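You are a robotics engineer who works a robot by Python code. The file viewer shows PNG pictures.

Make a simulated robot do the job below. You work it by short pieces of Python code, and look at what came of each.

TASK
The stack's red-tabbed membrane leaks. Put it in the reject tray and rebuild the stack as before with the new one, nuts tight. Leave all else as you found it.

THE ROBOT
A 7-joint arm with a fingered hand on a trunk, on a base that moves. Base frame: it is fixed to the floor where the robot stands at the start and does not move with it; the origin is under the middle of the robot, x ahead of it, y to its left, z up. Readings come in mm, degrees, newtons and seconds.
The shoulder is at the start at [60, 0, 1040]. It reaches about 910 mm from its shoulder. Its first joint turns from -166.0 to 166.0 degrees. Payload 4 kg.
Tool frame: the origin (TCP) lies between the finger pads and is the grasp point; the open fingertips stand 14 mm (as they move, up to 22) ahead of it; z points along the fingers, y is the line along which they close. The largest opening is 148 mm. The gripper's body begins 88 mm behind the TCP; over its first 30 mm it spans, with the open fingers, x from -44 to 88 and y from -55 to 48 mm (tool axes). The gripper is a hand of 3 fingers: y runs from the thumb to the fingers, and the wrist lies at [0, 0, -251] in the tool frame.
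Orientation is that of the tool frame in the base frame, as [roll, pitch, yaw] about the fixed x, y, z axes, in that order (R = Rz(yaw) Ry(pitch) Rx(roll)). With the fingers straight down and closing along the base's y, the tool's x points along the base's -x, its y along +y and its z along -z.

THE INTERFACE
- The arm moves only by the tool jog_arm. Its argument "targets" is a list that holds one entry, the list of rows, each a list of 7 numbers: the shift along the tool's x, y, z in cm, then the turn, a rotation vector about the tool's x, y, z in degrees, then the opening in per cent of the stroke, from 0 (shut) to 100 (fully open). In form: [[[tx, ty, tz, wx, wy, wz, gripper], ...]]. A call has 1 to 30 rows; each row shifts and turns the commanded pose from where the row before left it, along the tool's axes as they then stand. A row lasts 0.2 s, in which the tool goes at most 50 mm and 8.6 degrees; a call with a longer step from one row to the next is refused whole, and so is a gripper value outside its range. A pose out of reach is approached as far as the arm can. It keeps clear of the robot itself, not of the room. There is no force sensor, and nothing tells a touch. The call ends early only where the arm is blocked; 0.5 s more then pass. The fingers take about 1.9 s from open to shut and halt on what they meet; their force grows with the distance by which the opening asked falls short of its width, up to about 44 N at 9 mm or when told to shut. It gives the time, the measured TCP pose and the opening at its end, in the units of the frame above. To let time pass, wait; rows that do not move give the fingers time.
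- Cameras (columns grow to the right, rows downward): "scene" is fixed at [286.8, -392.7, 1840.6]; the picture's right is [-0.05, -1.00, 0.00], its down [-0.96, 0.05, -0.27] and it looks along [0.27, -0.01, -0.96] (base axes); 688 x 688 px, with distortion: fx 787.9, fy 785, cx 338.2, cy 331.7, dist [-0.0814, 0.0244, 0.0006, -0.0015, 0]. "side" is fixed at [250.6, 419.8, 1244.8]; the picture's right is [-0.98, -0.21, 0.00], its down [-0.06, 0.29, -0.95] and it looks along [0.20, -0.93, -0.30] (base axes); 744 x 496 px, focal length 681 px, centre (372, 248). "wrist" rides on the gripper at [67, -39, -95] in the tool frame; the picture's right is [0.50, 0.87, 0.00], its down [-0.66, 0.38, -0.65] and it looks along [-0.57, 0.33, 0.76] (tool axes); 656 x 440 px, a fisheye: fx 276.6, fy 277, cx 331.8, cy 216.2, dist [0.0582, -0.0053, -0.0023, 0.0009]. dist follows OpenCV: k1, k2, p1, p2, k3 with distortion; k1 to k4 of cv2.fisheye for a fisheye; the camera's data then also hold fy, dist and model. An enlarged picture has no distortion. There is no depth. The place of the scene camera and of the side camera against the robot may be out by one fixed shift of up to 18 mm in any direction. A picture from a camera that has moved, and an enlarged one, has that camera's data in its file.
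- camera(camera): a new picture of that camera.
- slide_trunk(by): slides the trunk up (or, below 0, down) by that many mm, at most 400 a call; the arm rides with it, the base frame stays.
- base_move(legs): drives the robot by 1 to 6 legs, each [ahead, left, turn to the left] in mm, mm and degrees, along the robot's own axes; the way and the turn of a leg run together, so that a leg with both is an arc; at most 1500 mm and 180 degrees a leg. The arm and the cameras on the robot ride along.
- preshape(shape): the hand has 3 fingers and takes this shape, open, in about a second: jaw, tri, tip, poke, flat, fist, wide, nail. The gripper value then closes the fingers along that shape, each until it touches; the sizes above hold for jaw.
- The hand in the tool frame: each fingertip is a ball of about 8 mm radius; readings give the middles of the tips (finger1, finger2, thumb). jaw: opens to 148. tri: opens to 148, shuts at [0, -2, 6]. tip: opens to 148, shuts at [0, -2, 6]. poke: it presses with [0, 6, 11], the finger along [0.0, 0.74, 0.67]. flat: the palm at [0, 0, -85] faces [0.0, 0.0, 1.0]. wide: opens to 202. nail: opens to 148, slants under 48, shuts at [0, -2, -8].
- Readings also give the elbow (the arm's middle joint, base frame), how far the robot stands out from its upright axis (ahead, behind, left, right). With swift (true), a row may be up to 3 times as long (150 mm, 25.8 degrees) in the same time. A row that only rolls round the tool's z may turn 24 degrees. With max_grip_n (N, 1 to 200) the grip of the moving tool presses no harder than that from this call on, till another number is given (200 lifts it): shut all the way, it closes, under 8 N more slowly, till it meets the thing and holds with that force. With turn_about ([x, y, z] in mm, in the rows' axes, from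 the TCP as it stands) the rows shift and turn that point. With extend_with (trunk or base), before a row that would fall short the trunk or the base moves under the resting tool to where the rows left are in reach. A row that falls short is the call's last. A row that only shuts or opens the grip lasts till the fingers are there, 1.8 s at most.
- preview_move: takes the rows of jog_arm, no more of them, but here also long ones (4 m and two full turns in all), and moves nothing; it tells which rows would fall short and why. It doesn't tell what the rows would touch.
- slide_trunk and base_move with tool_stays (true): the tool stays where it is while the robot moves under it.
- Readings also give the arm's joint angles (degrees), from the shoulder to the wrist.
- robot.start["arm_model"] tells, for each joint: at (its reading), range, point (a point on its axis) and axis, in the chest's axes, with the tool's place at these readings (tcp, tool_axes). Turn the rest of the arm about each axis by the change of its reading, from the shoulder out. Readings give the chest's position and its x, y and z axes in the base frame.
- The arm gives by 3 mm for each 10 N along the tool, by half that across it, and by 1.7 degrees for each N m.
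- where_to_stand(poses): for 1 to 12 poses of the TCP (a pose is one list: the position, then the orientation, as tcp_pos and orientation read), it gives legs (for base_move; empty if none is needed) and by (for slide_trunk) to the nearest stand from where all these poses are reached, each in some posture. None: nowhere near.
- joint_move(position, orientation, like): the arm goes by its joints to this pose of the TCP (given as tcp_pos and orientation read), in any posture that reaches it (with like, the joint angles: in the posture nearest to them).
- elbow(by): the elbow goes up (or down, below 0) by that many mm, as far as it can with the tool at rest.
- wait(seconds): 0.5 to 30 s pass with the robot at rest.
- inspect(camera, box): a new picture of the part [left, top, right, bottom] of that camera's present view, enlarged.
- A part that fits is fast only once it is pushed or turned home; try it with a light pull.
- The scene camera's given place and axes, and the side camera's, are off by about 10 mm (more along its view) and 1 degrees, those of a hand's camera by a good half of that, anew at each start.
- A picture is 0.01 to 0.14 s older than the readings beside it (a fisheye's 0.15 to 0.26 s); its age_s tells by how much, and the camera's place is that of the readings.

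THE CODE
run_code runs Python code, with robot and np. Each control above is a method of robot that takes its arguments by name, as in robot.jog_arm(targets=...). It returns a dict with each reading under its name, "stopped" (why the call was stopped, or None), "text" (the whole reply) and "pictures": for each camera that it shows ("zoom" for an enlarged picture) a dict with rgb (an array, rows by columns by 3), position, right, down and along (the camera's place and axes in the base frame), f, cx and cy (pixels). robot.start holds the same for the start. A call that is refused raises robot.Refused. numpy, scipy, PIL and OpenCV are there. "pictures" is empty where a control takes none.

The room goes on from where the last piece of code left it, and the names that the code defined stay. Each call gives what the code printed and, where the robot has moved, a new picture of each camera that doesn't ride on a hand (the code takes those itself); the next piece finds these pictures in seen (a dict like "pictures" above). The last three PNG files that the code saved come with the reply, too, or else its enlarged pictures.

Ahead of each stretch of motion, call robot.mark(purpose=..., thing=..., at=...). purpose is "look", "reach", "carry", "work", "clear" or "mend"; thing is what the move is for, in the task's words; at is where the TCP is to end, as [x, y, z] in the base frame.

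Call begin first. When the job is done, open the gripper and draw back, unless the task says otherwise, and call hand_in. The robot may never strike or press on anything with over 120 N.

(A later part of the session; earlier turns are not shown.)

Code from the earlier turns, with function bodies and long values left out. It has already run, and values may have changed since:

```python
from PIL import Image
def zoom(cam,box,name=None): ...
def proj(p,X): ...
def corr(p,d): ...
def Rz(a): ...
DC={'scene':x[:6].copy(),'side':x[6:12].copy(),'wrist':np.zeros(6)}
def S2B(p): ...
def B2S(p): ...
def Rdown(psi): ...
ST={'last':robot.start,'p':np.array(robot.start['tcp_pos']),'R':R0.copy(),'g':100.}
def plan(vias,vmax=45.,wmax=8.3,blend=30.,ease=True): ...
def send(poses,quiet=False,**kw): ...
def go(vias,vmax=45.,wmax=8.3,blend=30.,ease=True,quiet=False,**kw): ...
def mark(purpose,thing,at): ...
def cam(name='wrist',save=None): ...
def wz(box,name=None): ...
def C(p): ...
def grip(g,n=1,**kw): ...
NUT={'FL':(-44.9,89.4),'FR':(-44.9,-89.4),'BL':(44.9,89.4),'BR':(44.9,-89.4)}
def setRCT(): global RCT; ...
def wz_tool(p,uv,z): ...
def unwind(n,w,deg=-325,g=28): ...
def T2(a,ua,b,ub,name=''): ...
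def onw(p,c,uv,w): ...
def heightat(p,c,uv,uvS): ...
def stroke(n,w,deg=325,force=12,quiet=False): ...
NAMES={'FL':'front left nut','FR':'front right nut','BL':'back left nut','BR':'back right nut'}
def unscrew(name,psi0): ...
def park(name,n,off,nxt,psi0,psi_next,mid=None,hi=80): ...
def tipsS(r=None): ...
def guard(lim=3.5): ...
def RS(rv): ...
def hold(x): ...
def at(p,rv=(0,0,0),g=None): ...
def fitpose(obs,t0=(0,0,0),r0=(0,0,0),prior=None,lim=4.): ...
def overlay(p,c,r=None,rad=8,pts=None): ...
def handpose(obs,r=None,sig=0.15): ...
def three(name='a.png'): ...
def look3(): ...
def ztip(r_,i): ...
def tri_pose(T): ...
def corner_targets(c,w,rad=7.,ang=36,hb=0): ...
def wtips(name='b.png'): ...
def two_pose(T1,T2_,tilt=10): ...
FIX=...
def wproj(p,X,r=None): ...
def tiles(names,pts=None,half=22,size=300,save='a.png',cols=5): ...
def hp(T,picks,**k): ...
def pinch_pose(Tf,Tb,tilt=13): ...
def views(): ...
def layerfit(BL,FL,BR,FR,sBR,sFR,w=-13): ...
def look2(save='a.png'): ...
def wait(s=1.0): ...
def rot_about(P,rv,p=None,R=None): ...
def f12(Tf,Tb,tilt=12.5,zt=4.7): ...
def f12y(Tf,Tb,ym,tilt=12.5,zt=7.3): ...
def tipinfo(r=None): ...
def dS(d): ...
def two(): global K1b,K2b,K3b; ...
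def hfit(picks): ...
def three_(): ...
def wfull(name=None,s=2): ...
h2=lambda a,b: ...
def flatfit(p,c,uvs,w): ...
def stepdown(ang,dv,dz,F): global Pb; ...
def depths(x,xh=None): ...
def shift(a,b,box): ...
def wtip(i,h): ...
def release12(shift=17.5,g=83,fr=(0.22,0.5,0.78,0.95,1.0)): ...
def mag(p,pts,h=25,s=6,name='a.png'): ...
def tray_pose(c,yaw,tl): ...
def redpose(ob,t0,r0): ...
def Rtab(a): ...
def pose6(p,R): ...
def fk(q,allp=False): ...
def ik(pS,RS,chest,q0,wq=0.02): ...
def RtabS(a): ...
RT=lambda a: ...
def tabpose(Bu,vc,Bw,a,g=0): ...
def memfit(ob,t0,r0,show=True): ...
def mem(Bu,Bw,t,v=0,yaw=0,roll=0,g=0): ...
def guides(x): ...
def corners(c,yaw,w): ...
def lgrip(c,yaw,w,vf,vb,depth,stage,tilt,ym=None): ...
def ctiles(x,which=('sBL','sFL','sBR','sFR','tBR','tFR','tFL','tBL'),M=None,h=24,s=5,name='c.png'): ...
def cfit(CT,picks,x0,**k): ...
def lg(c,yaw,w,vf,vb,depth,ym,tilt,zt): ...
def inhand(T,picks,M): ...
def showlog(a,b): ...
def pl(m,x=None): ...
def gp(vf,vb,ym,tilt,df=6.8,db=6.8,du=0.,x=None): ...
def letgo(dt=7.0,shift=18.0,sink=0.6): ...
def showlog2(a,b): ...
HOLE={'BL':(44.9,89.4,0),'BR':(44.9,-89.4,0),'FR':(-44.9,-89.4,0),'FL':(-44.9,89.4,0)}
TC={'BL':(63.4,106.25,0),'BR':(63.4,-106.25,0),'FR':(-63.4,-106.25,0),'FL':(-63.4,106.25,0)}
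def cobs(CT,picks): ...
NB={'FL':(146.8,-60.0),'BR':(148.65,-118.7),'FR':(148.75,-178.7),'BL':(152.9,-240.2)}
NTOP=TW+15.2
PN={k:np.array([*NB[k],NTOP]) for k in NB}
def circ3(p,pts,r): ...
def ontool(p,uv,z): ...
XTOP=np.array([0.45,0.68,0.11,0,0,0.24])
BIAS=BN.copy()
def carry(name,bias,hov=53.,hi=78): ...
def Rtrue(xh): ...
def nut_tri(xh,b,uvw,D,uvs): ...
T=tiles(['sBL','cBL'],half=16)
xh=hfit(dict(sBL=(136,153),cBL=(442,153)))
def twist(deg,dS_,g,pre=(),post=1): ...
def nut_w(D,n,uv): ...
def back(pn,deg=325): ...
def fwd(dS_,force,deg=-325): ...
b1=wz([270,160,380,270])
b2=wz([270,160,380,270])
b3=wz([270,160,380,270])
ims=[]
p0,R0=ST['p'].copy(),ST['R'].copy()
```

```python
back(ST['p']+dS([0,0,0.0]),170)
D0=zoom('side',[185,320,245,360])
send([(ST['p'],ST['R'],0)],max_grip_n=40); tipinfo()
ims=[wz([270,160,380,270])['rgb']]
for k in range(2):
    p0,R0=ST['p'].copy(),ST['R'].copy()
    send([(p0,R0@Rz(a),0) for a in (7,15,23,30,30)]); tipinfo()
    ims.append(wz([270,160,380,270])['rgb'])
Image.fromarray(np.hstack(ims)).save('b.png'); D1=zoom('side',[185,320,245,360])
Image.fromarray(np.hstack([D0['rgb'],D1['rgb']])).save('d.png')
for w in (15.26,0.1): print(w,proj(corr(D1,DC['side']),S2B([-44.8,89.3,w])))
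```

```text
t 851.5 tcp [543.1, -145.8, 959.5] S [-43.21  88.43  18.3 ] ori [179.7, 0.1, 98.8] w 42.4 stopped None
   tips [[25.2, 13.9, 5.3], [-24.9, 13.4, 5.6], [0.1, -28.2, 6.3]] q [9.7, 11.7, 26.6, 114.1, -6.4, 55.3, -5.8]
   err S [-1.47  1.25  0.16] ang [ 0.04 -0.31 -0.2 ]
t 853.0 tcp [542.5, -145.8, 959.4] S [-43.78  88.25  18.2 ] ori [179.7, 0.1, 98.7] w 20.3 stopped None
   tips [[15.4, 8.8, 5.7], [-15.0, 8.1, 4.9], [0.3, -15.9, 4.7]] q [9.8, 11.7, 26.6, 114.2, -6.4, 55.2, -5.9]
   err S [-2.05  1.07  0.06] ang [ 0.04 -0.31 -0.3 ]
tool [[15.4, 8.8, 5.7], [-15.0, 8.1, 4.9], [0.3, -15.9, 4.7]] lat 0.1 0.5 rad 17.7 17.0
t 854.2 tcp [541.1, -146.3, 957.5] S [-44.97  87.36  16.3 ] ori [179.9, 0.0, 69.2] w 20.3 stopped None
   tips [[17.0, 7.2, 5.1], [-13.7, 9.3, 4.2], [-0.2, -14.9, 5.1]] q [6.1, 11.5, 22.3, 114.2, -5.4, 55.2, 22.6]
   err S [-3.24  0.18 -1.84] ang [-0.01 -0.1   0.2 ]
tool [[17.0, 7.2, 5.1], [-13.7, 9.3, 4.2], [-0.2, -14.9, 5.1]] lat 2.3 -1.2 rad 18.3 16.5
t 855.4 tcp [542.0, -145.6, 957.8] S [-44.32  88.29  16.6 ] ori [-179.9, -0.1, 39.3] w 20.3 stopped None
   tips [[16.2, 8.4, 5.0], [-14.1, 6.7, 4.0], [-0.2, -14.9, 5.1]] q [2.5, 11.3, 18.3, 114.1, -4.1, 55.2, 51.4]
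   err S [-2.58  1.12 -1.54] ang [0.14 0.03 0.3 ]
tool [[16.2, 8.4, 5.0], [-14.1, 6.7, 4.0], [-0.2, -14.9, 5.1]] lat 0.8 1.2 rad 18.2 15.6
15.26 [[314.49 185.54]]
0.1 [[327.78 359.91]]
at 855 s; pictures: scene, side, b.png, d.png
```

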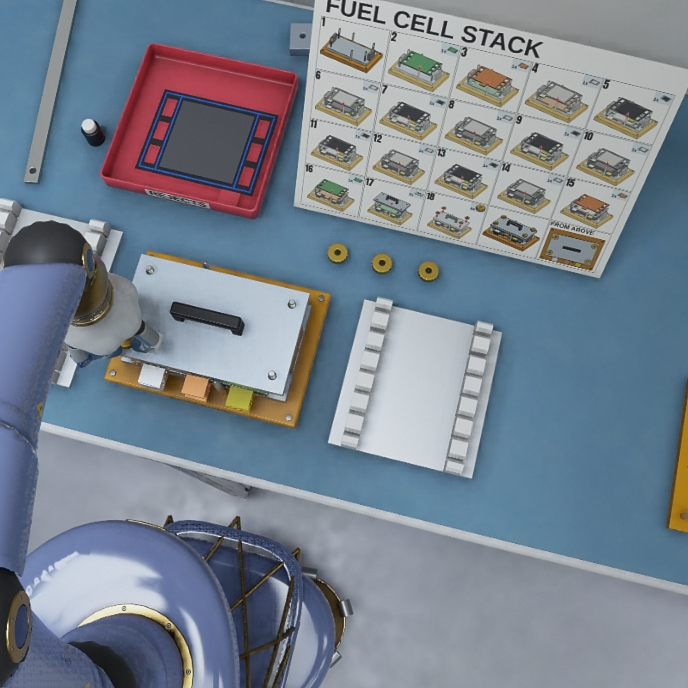

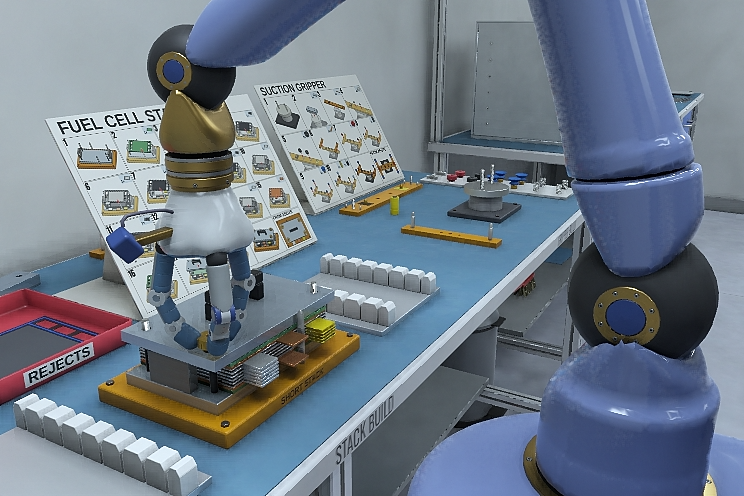

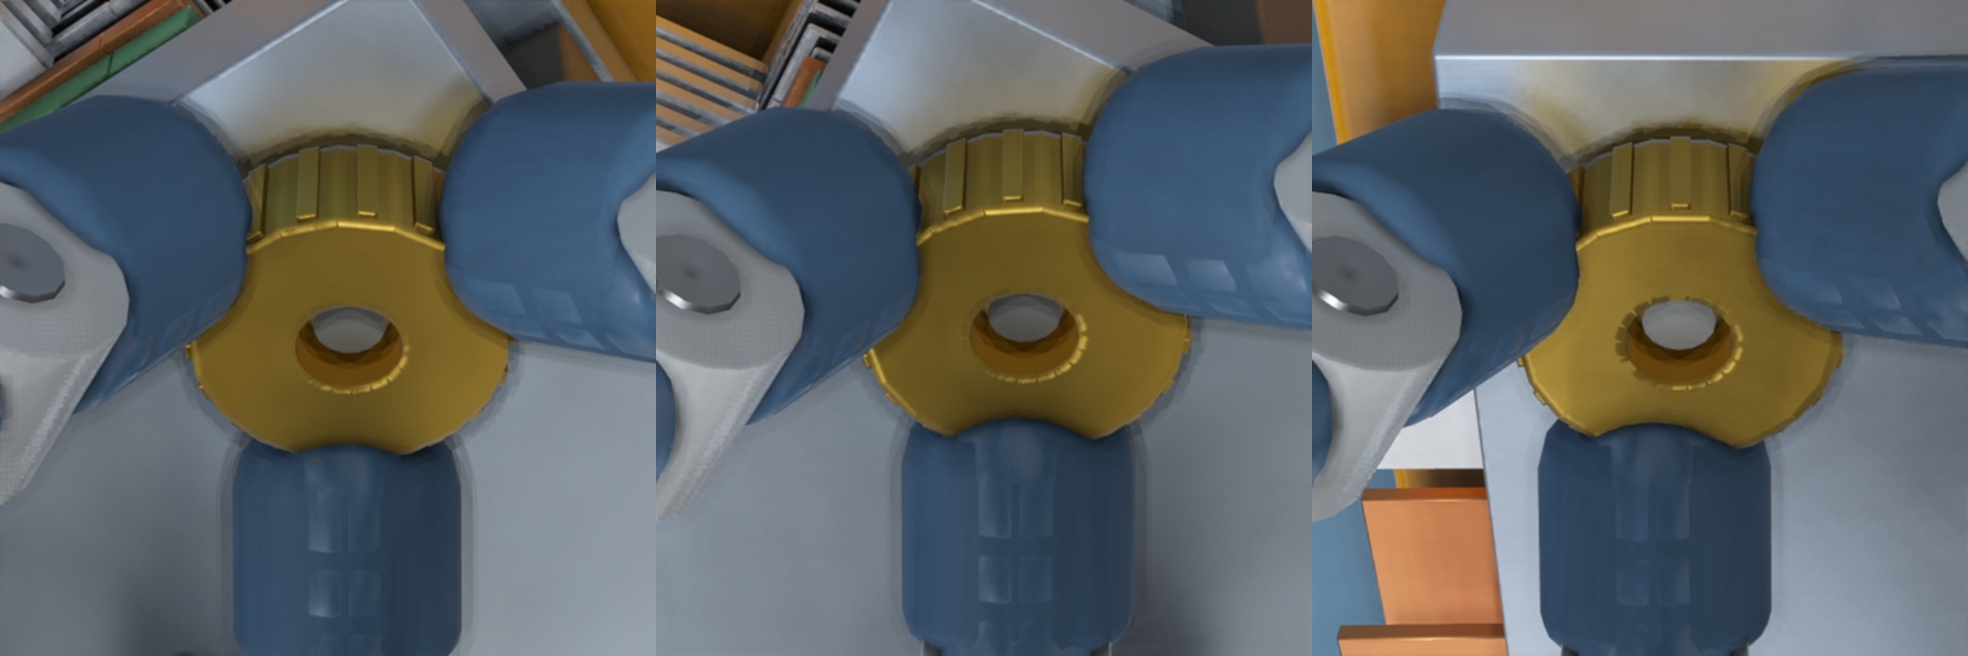

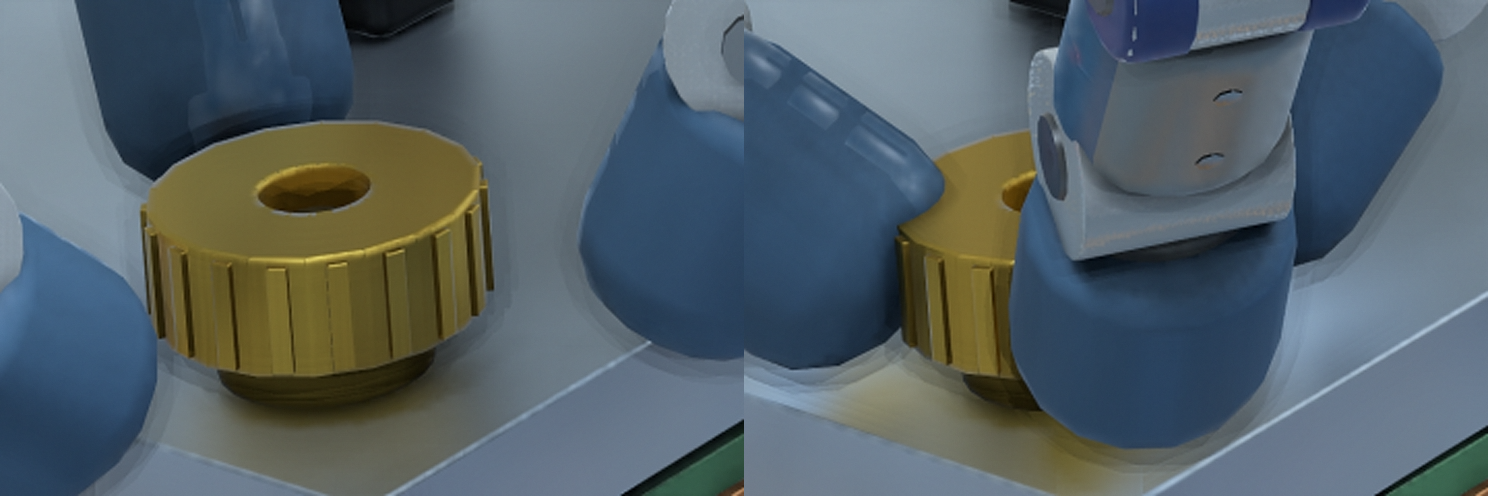

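```python
ims=[]; ds=[]
for k in range(2):
    p0,R0=ST['p'].copy(),ST['R'].copy()
    send([(p0+dS([0,0,0.3 if k==0 else 0]),R0@Rz(a),0) for a in (7,15,23,30,30)],max_grip_n=44); tipinfo()
    ims.append(wz([270,160,380,270])['rgb']); ds.append(zoom('side',[185,320,245,360])['rgb'])
Image.fromarray(np.hstack(ims)).save('b.png'); Image.fromarray(np.hstack(ds)).save('d.png')
```

```text
t 856.8 tcp [541.2, -144.2, 959.1] S [-45.5   89.39  17.9 ] ori [179.8, 0.2, 9.2] w 20.3 stopped None
   tips [[16.2, 8.4, 5.0], [-13.5, 6.9, 3.6], [-0.2, -14.9, 5.1]] q [-1.4, 11.2, 14.4, 114.0, -3.6, 55.4, 81.2]
   err S [-3.76  2.22 -0.54] ang [-0.27  0.09  0.2 ]
tool [[16.2, 8.4, 5.0], [-13.5, 6.9, 3.6], [-0.2, -14.9, 5.1]] lat 0.8 0.8 rad 18.2 15.1
t 858.3 tcp [542.4, -142.9, 958.7] S [-44.73  90.99  17.5 ] ori [-179.9, 0.0, -20.8] w 20.7 stopped None
   tips [[16.2, 8.4, 5.0], [-13.0, 7.1, 4.2], [-0.2, -14.9, 5.1]] q [-4.6, 11.0, 10.6, 114.0, -2.2, 55.2, 110.0]
   err S [-3.    3.82 -0.94] ang [ 0.1  -0.01  0.2 ]
tool [[16.2, 8.4, 5.0], [-13.0, 7.1, 4.2], [-0.2, -14.9, 5.1]] lat 0.8 0.4 rad 18.2 14.8
at 858 s; pictures: scene, side, b.png, d.png
```

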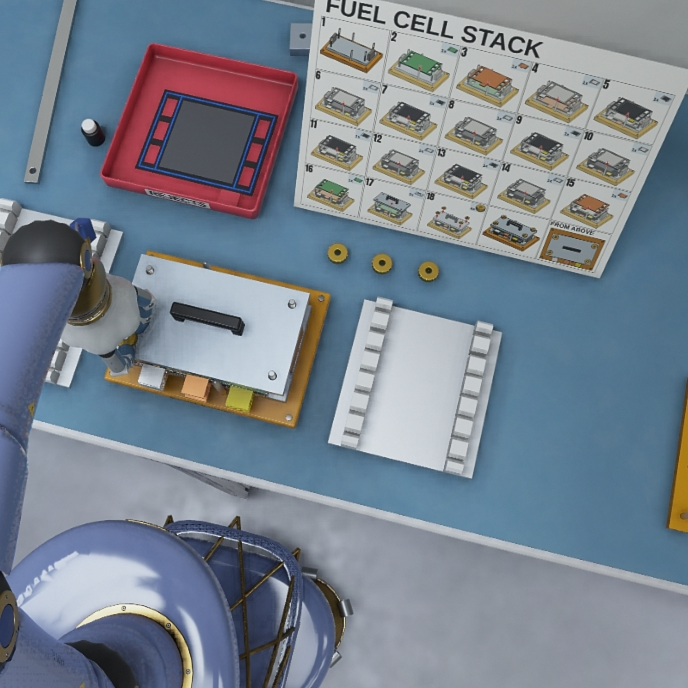

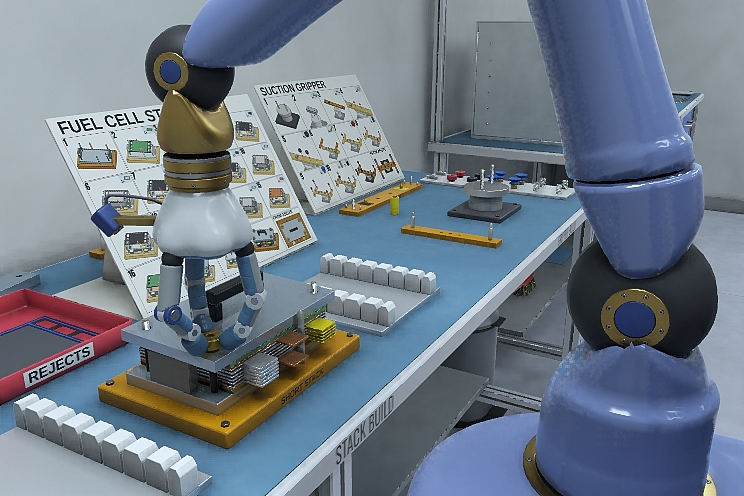

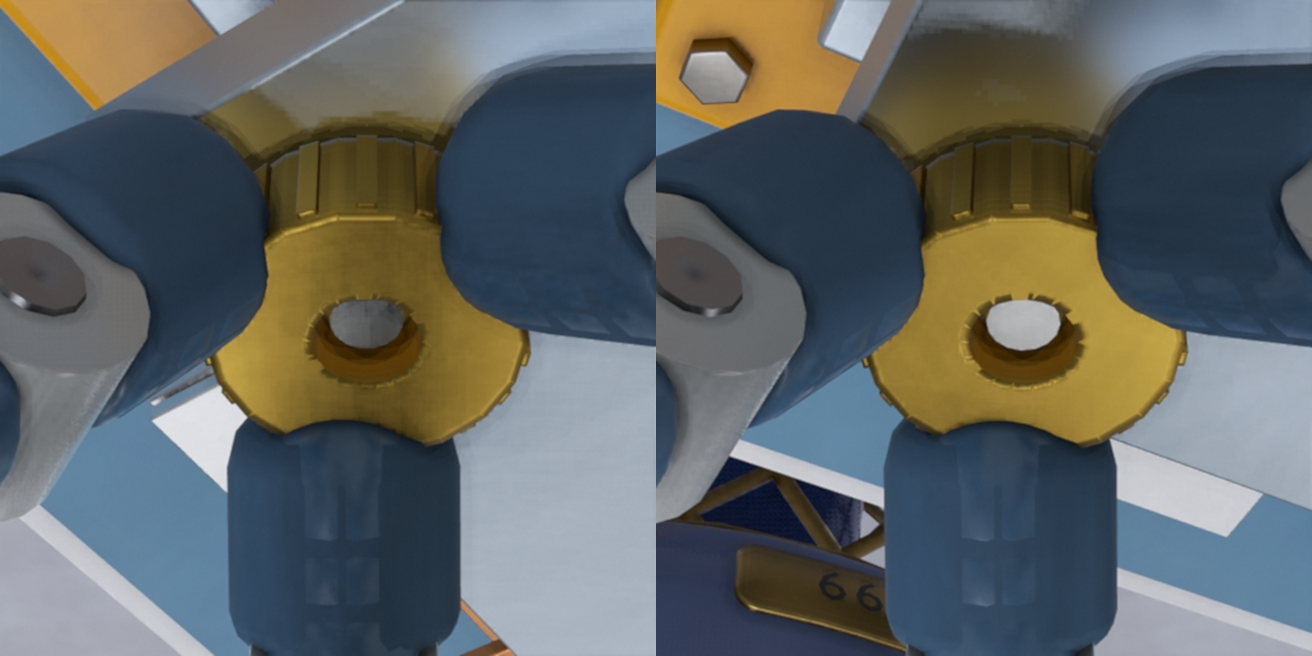

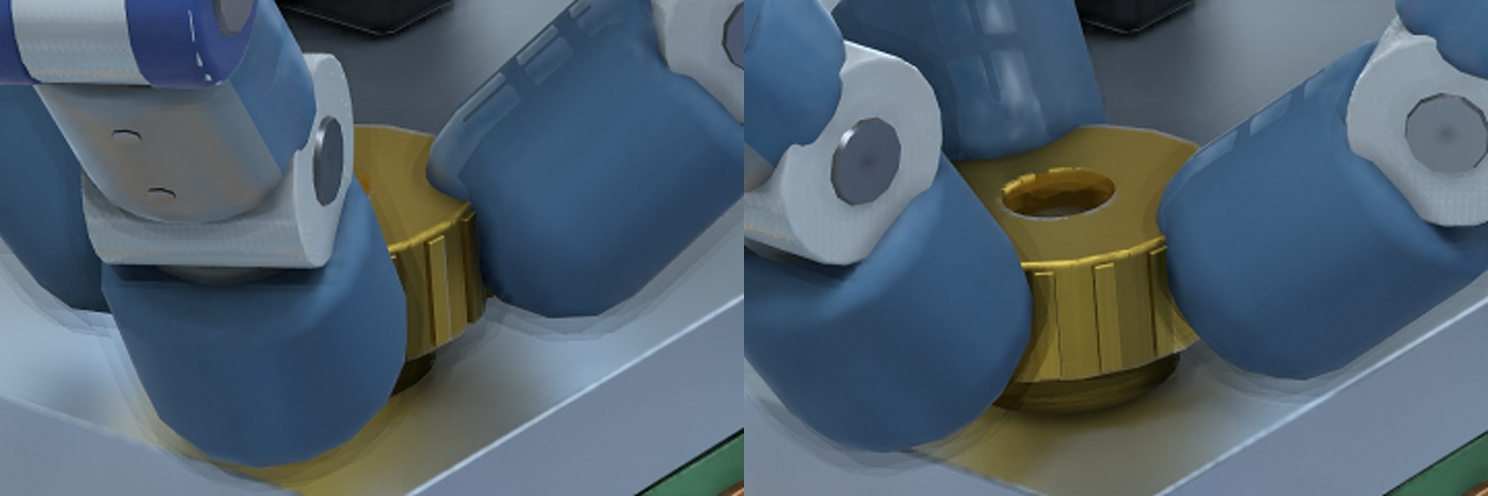

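```python
CT=ctiles(XTOP,which=('sBL','sFL','sFR','sBR','tBR','tFR','tFL','tBL'),M=TC)
D1=zoom('side',[110,230,350,390],'d.png')
```

```text
{'sBL': (122, 122), 'sFL': (367, 122), 'sFR': (612, 122), 'sBR': (857, 122), 'tBR': (122, 367), 'tFR': (367, 367), 'tFL': (612, 367), 'tBL': (857, 367)}
at 858 s; pictures: c.png, d.png
```

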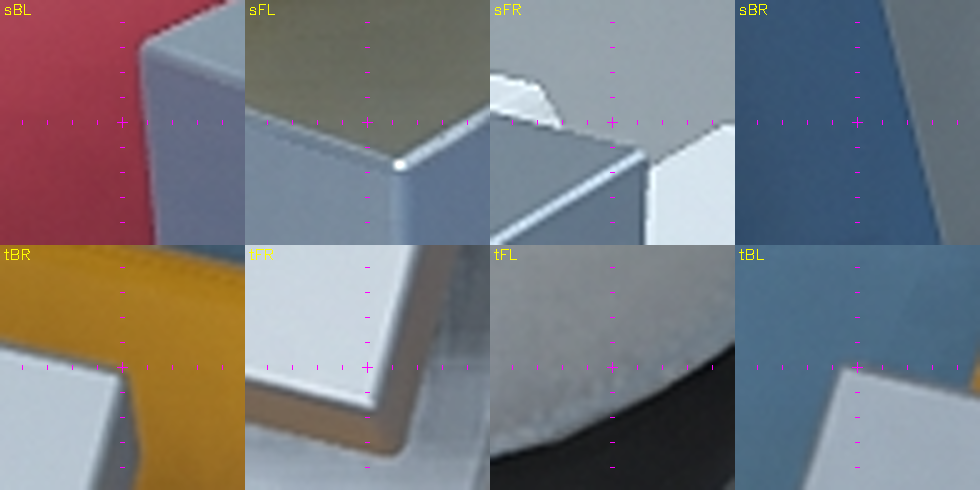

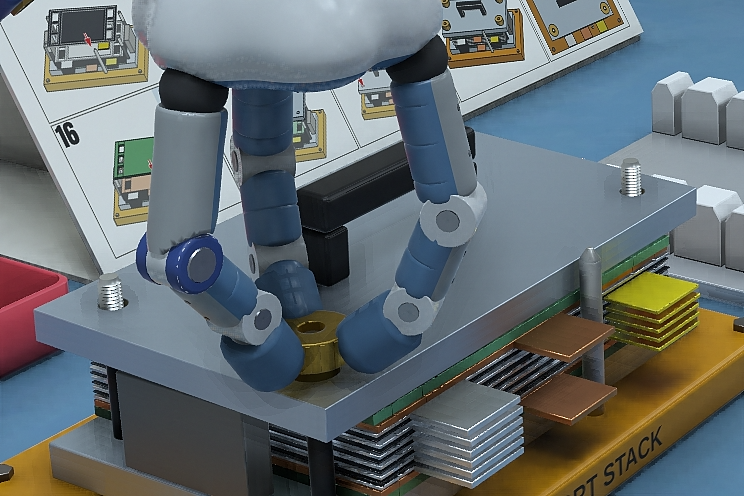

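```python
obs=cobs(CT,dict(sBL=(139,46),sFL=(401,164),sFR=(646,151),tBR=(124,375),tFR=(377,410),tBL=(840,364)))
x=fitpose(obs,t0=(0,0,0))
for k,m in HOLE.items(): print(k,(pl(m,x)-np.array(m)).round(2))
```

```text
pose [-0.66  0.2   1.   -0.03 -2.01  0.19] rms px 0.6026289598671862
BL [-0.98  0.35  2.51]
BR [-0.39  0.35  2.63]
FR [-0.34  0.05 -0.52]
FL [-0.92  0.05 -0.64]
at 858 s; pictures: none, as the robot has not moved
```

```python
mark('mend',NAMES['FL']+' (back off, plate tilted)',S2B([*NUT['FL'],17]))
send(twist(135,(0,0,0.4),0),swift=True); tipinfo()
CT=ctiles(XTOP,which=('sBL','sFL','sFR','tBR','tFR','tBL'),M=TC)
D1=zoom('side',[185,320,245,360],'d.png'); b=wz([270,160,380,270],'b.png')
```

```text
t 860.4 tcp [545.0, -144.4, 962.1] S [-41.81  90.32  20.9 ] ori [179.8, 0.2, 113.9] w 0.1 stopped None
   tips [[-18.7, 5.8, -6.1], [-6.2, -15.9, 1.5], [0.0, 8.9, -1.5]] q [11.8, 12.0, 29.0, 113.5, -7.0, 56.0, -20.6]
   err S [-0.07  3.15  2.06] ang [-0.02 -0.28 -0.1 ]
tool [[-18.7, 5.8, -6.1], [-6.2, -15.9, 1.5], [0.0, 8.9, -1.5]] lat -14.4 16.9 rad -13.3 -2.6
{'sBL': (122, 122), 'sFL': (367, 122), 'sFR': (612, 122), 'tBR': (857, 122), 'tFR': (122, 367), 'tBL': (367, 367)}
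at 860 s; pictures: scene, side, c.png, d.png, b.png
```

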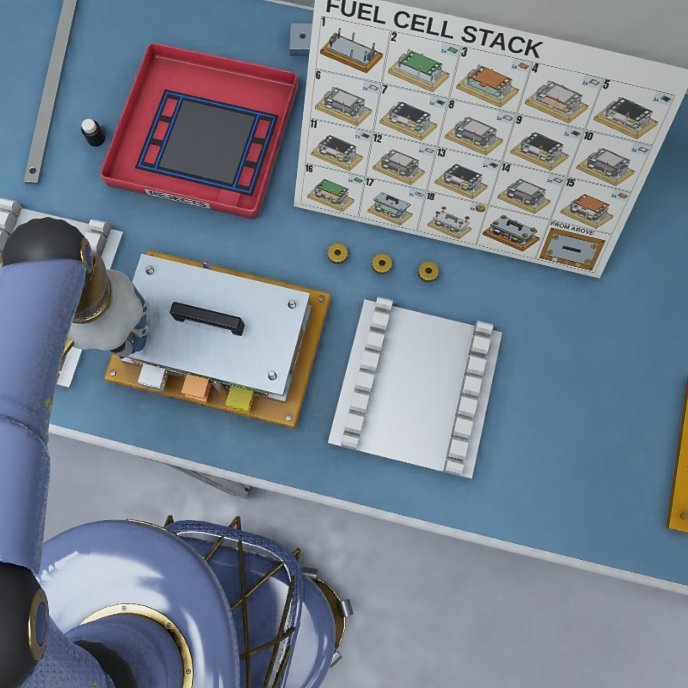

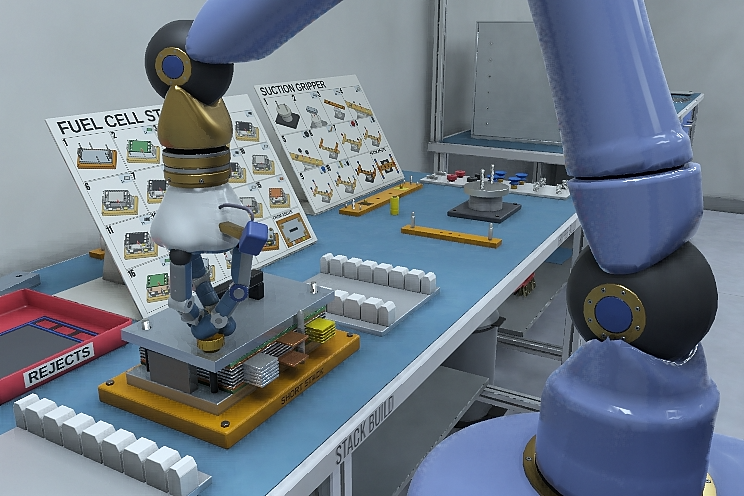

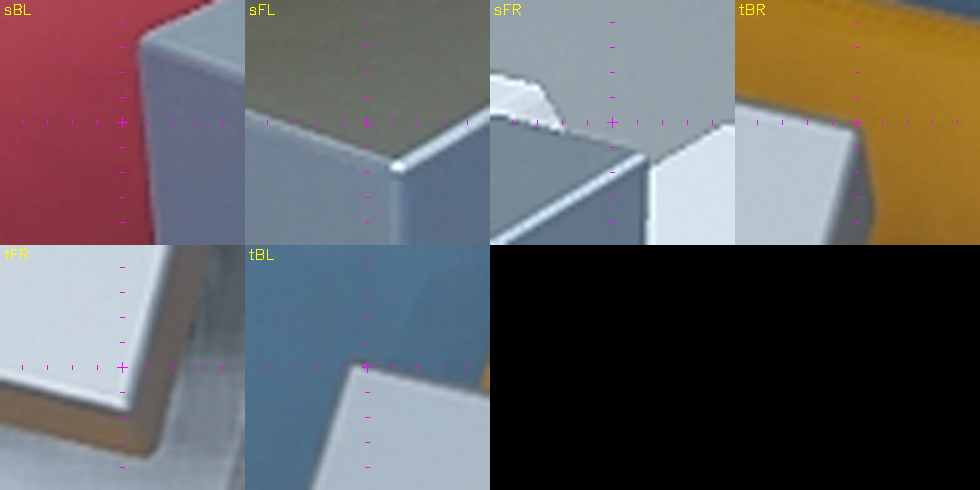

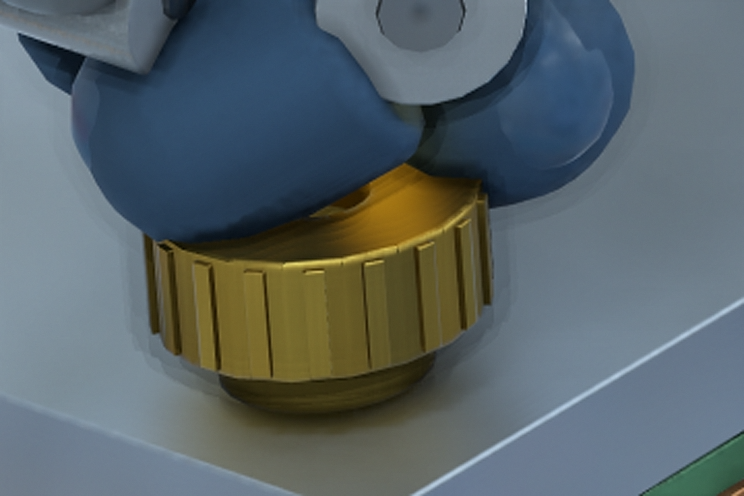

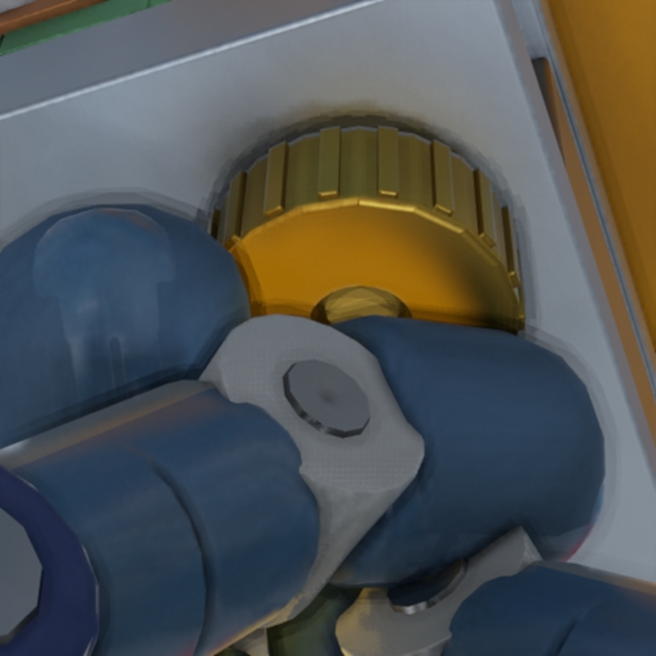

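```python
p0,R0=ST['p'].copy(),ST['R'].copy(); print(B2S(p0))
pn=S2B([-41.6,87.6,16.9])
ps=[(p0+dS([0,0,5]),R0,28),(p0+dS([0,0,8]),R0@Rz(10),28),(p0+dS([0,0,8]),R0@Rz(30),28),(p0+dS([0,0,7]),R0@Rz(52),28),(pn+dS([0,0,5]),R0@Rz(74),28),(pn+dS([0,0,1.5]),R0@Rz(90),28),(pn,R0@Rz(96),28),(pn,R0@Rz(96),28)]
send(ps,swift=True,max_grip_n=30); tipinfo()
b1=wz([270,160,380,270],'b.png'); D1=zoom('side',[185,320,245,360],'d.png')
```

```text
[-41.74  87.17  18.84]
t 862.3 tcp [543.7, -145.2, 958.1] S [-42.81  89.18  16.9 ] ori [179.7, -0.1, 17.9] w 41.7 stopped None
   tips [[24.3, 16.2, 6.3], [-24.3, 13.9, 5.8], [0.2, -28.3, 6.8]] q [0.3, 11.3, 16.2, 113.9, -4.1, 55.1, 73.1]
   err S [-1.21  1.58 -0.  ] ang [-0.19 -0.25 -0.1 ]
tool [[24.3, 16.2, 6.3], [-24.3, 13.9, 5.8], [0.2, -28.3, 6.8]] lat -1.9 0.1 rad 29.1 28.0
at 862 s; pictures: scene, side, b.png, d.png
```

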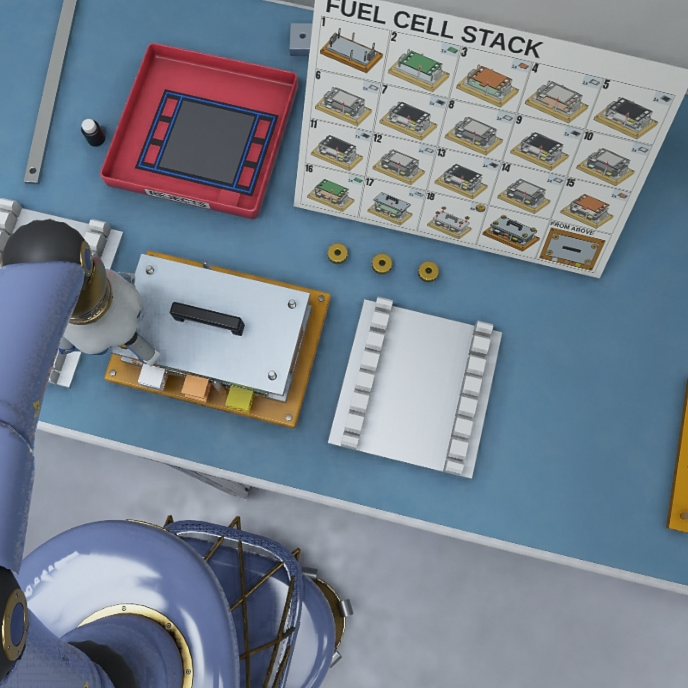

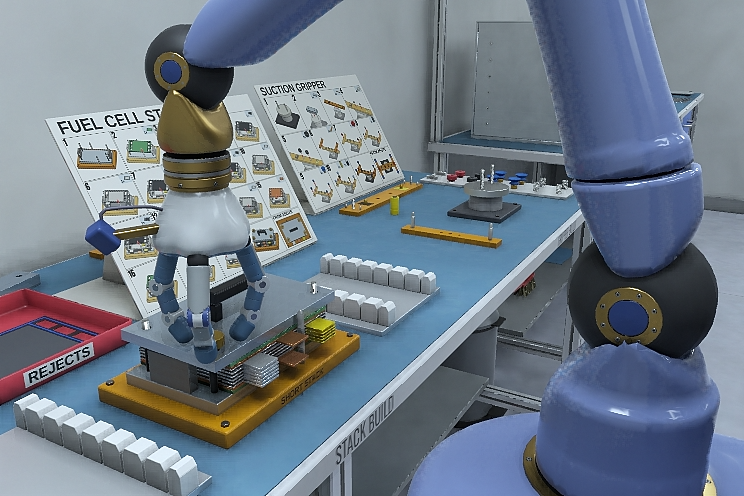

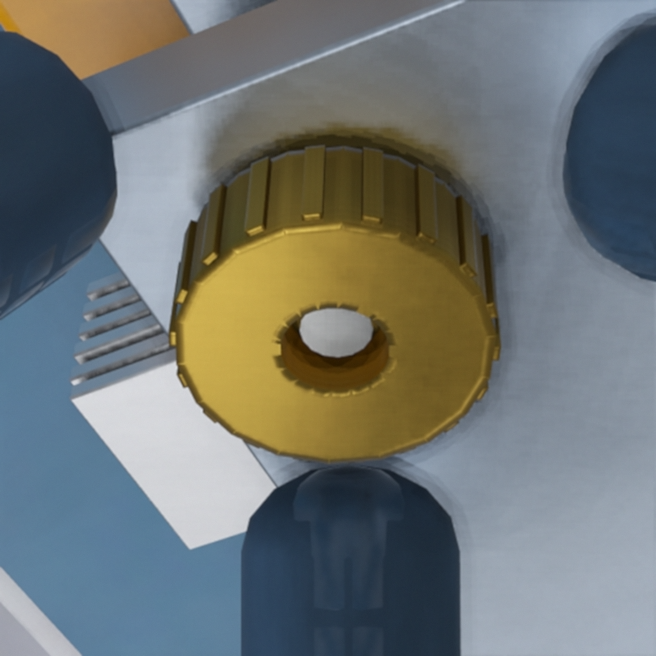

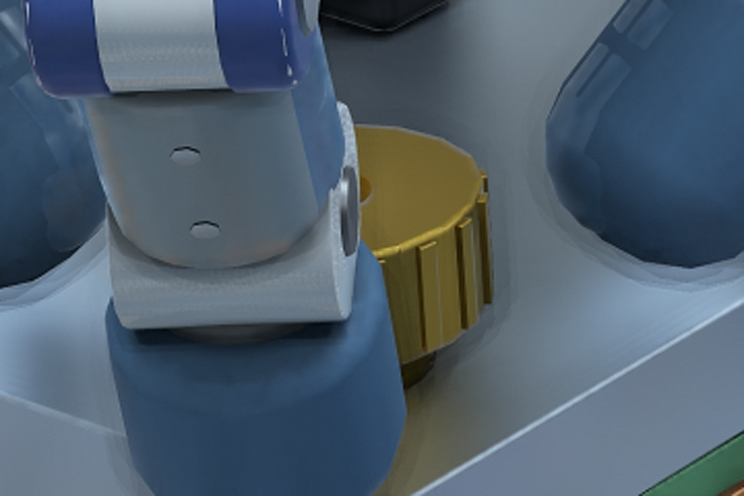

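```python
p0,R0=ST['p'].copy(),ST['R'].copy()
send([(p0,R0,0)]+[(p0,R0@Rz(-a),0) for a in (4,11,22,38,58,80,102,120,130,130)],max_grip_n=30); tipinfo()
CT=ctiles(XTOP,which=('sBL','sFL','sFR','tBR','tFR','tBL'),M=TC)
D1=zoom('side',[185,320,245,360],'d.png'); b=wz([270,160,380,270],'b.png')
```

```text
t 866.3 tcp [543.2, -144.8, 958.1] S [-43.41  89.41  16.9 ] ori [179.9, 0.2, 147.8] w 22.0 stopped None
   tips [[14.7, 7.6, 4.3], [-15.4, 9.4, 6.0], [0.2, -16.7, 4.1]] q [16.8, 12.7, 34.8, 114.1, -8.8, 55.4, -52.6]
   err S [-1.81  1.81 -0.  ] ang [ 0.04 -0.22 -0.2 ]
tool [[14.7, 7.6, 4.3], [-15.4, 9.4, 6.0], [0.2, -16.7, 4.1]] lat 0.8 -0.4 rad 16.5 18.0
{'sBL': (122, 122), 'sFL': (367, 122), 'sFR': (612, 122), 'tBR': (857, 122), 'tFR': (122, 367), 'tBL': (367, 367)}
at 866 s; pictures: scene, side, c.png, d.png, b.png
```

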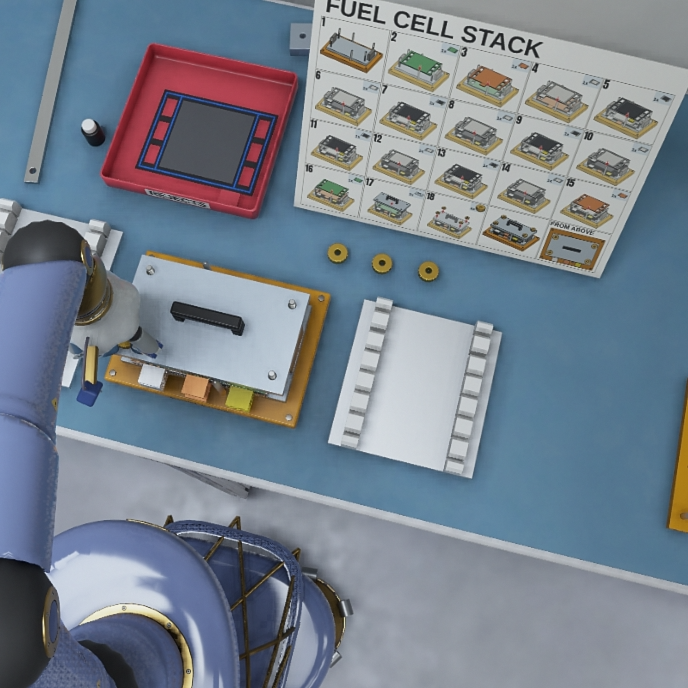

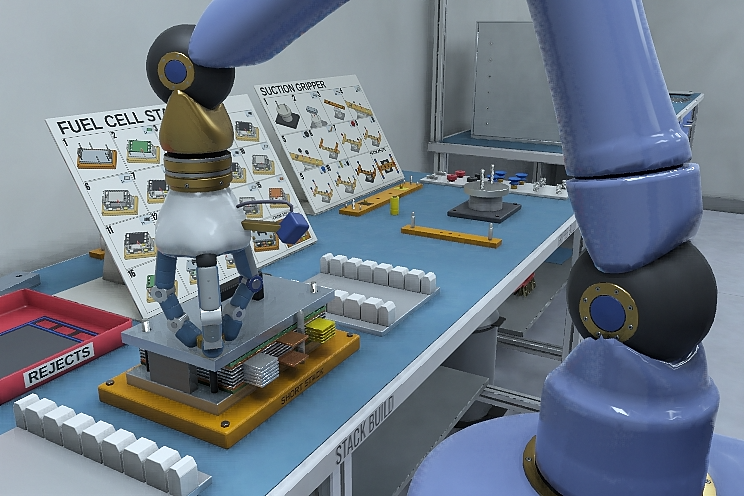

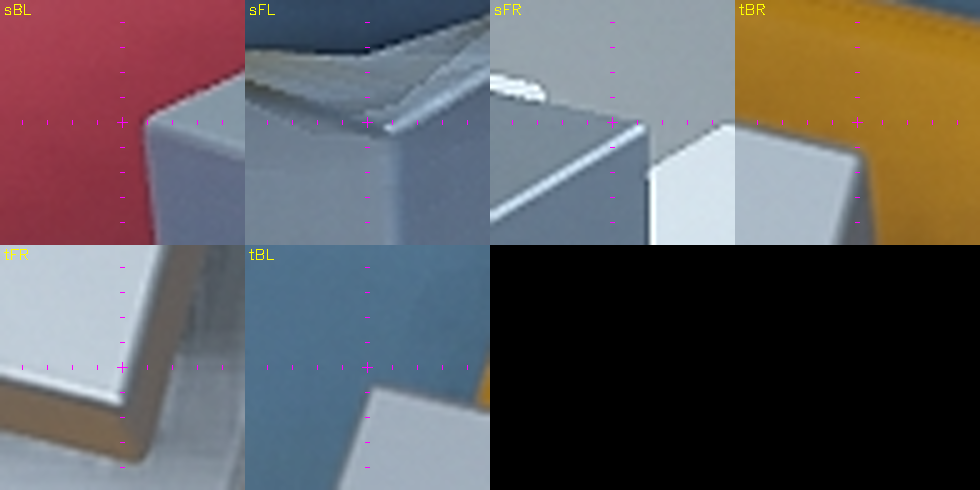

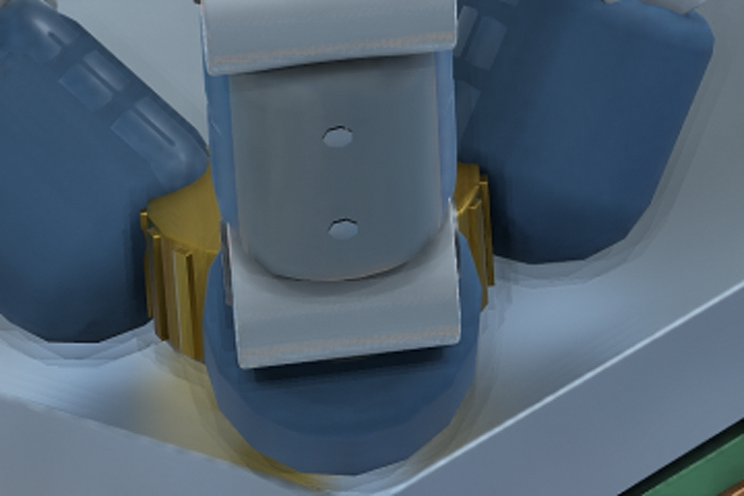

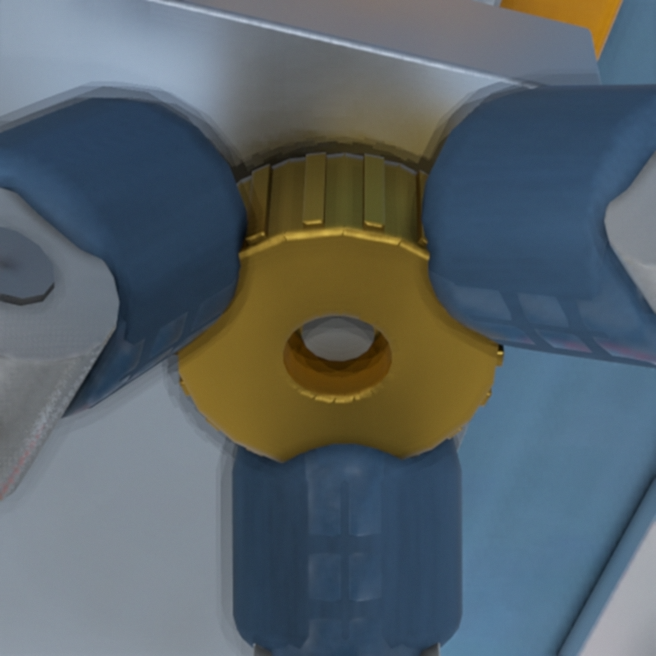

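```python
obs=cobs(CT,dict(sBL=(144,121),sFL=(389,130),sFR=(646,126),tBR=(862,155),tFR=(124,406),tBL=(370,384)))
x=fitpose(obs,t0=(0,0,0))
for k,m in HOLE.items(): print(k,(pl(m,x)-np.array(m)).round(2))
XTOP=x.copy()
for k,m in TC.items(): FIX['c'+k]=pl(m,XTOP)
```

```text
pose [-0.59  0.28  0.12 -0.02 -0.14  0.09] rms px 0.537947608321071
BL [-0.73  0.35  0.2 ]
BR [-0.44  0.35  0.27]
FR [-0.44  0.2   0.05]
FL [-0.73  0.2  -0.02]
at 866 s; pictures: none, as the robot has not moved
```

```python
def fetch(name,prev,bias):
    global BIAS,T
    p0=ST['p'].copy(); R0=ST['R'].copy(); s_=NB[name]
    mark('clear',NAMES[prev],p0+[0,0,50])
    send([(p0,R0,28)],quiet=True)
    BIAS=np.array(bias,float)
    mark('reach',NAMES[name],S2B([*s_,NTOP+2]))
    psi=np.degrees(np.arctan2(-R0[1,0],-R0[0,0])); j7=ST['last']['joint angles'][6]
    # unwrap psi with the help of the wrist joint
    while psi+j7>100: psi-=360
    while psi+j7<-260: psi+=360
    n=B2S(p0); f=lambda t: Rdown(psi+(-167-psi)*t)
    v=[(p0+[0,0,52],f(0.04),28),(C([(n[0]+s_[0])/2,(n[1]+s_[1])/2,72]),f(0.5),28),(C([s_[0]-8,s_[1],58]),f(0.92),28),(C([*s_,-10]),Rdown(-167),28),(C([*s_,NTOP+22]),Rdown(-167),28)]
    ps=plan(v,vmax=40,wmax=14,blend=25); print(psi,len(ps))
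    send(ps+[ps[-1]],swift=True,max_grip_n=10)
    T=tiles([k for k in ['FL','BR','FR','BL'][['FL','BR','FR','BL'].index(name):]][:3],pts=PN,half=40,size=400)
fetch('BR','FL',(-1.8,3.6,1.3))
```

```text
-31.999999999999943 14
t 871.5 tcp [665.1, -403.6, 897.9] S [ 149.36 -121.96  -43.3 ] ori [180.0, -0.4, 12.9] w 41.1 stopped None
   tips [[25.3, 14.2, 5.8], [-25.3, 13.5, 5.7], [-0.1, -27.9, 6.0]] q [14.5, 46.1, 4.8, 68.2, -3.6, 65.6, 50.3]
   err S [-1.09  0.34  1.3 ] ang [ 0.2  -0.35 -0.1 ]
BR [202. 206.]
FR [594. 195.]
BL [990. 187.]
at 872 s; pictures: scene, side, a.png
```

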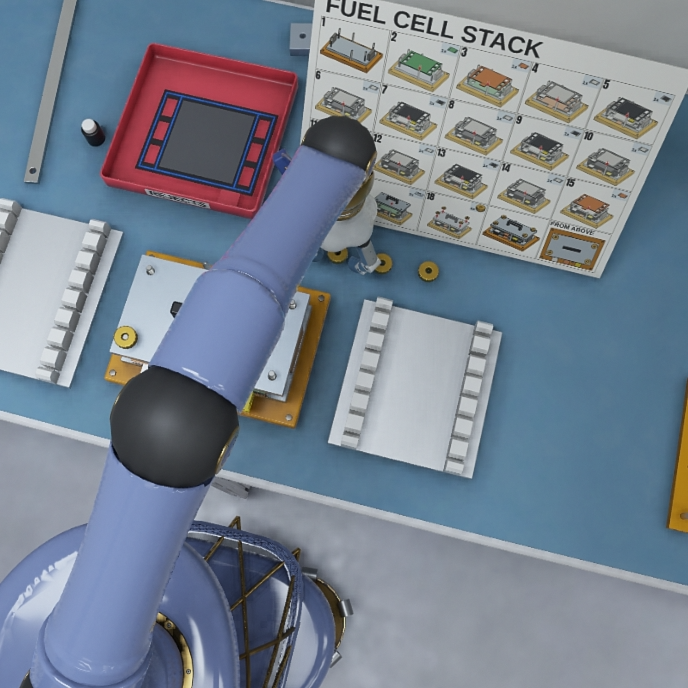

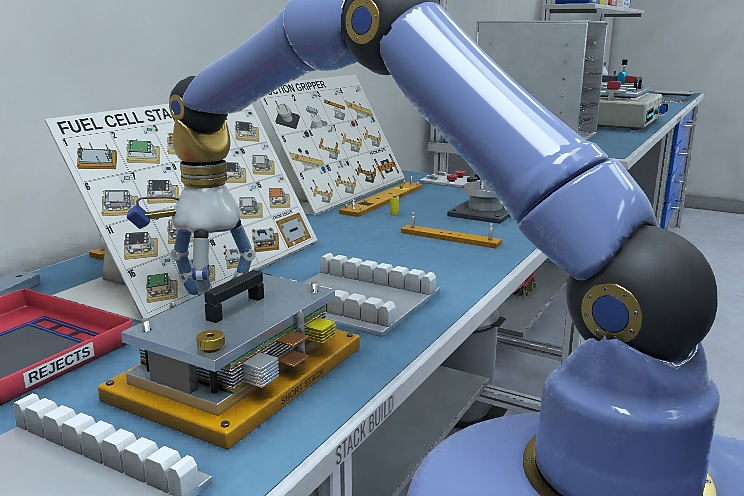

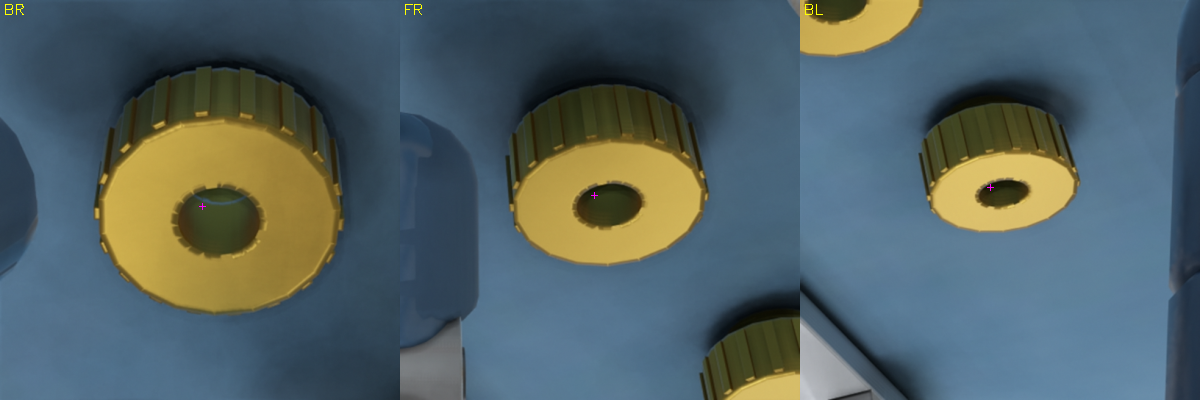

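```python
def take(name,picks,bias,dz=2.6):
    global BIAS,T,b,D1,xh
    xh=hfit(picks); BIAS=xh[:3]-B2S(ST['p']); BIAS[2]-=0.5
    s_=NB[name]; pg=C([*s_,NTOP+dz])
    go([(pg+[0,0,12],None,28),(pg,None,28)],vmax=9,blend=3,quiet=True)
    grip(0,max_grip_n=10); tipinfo()
    w_=ST['last']['gripper_width']; assert 17<w_<26
    carry(name,np.array(bias,float))
    others=[k for k in FIX if k[0] in 'scp']
    T=tiles(others,half=16,cols=6,size=260)
    b=wz([270,150,380,260],'b.png')
    n=NUT[name]; base=cam('side'); uv=proj(corr(base,DC['side']),S2B([*n,30]))[0]
    D1=zoom('side',[int(uv[0]-60),int(uv[1]-40),int(uv[0]+60),int(uv[1]+40)],'d.png'); print('stud in side',proj(corr(D1,DC['side']),S2B([*n,12.2])))
take('BR',dict(BR=(219,220),FR=(609,205),BL=(1002,194)),(-2.0,2.5,0.5))
```

```text
hand S [ 148.24 -120.14  -44.32] rot [-0.03 -0.   -0.08] minus cmd [-2.21  2.16  0.28] res px [ 0.72 -0.52 -0.59  0.04 -0.57  0.69]
[[ 177.28 -119.78  -49.94]
 [ 133.1  -144.45  -50.18]
 [ 134.25  -96.    -50.33]]
t 874.2 tcp [665.5, -401.2, 879.3] S [ 149.03 -119.55  -61.9 ] ori [180.0, -0.4, 13.0] w 22.3 stopped None
   tips [[16.7, 8.2, 5.1], [-14.9, 9.0, 6.3], [-0.7, -18.4, 5.2]] q [14.2, 47.2, 4.7, 69.5, -3.6, 63.3, 50.5]
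   err S [-1.83  1.31  0.58] ang [ 0.2  -0.35 -0.  ]
tool [[16.7, 8.2, 5.1], [-14.9, 9.0, 6.3], [-0.7, -18.4, 5.2]] lat 1.2 -0.3 rad 18.6 17.4
20
t 878.5 tcp [573.7, -341.4, 995.5] S [ 43.68 -89.47  54.3 ] ori [-179.9, 0.2, -137.9] w 21.8 stopped None
   tips [[15.6, 9.2, 5.8], [-14.9, 9.0, 6.3], [-0.7, -18.4, 5.2]] q [45.9, 28.5, 48.7, 91.8, -22.3, 69.9, -142.1]
   err S [-3.22  2.43  1.8 ] ang [ 0.12 -0.19  0.1 ]
tool [[15.6, 9.2, 5.8], [-14.9, 9.0, 6.3], [-0.7, -18.4, 5.2]] lat -0.2 -0.3 rad 18.1 17.4
pinF [130. 129.]
pinB [390. 130.]
sFR [651. 133.]
sBR [911. 131.]
sFL [1171.  131.]
sBL [1432.  130.]
cBL [134. 392.]
cBR [393. 391.]
cFR [649. 394.]
cFL [911. 390.]
stud in side [[379.56 334.97]]
at 879 s; pictures: scene, side, a.png, b.png, d.png
```

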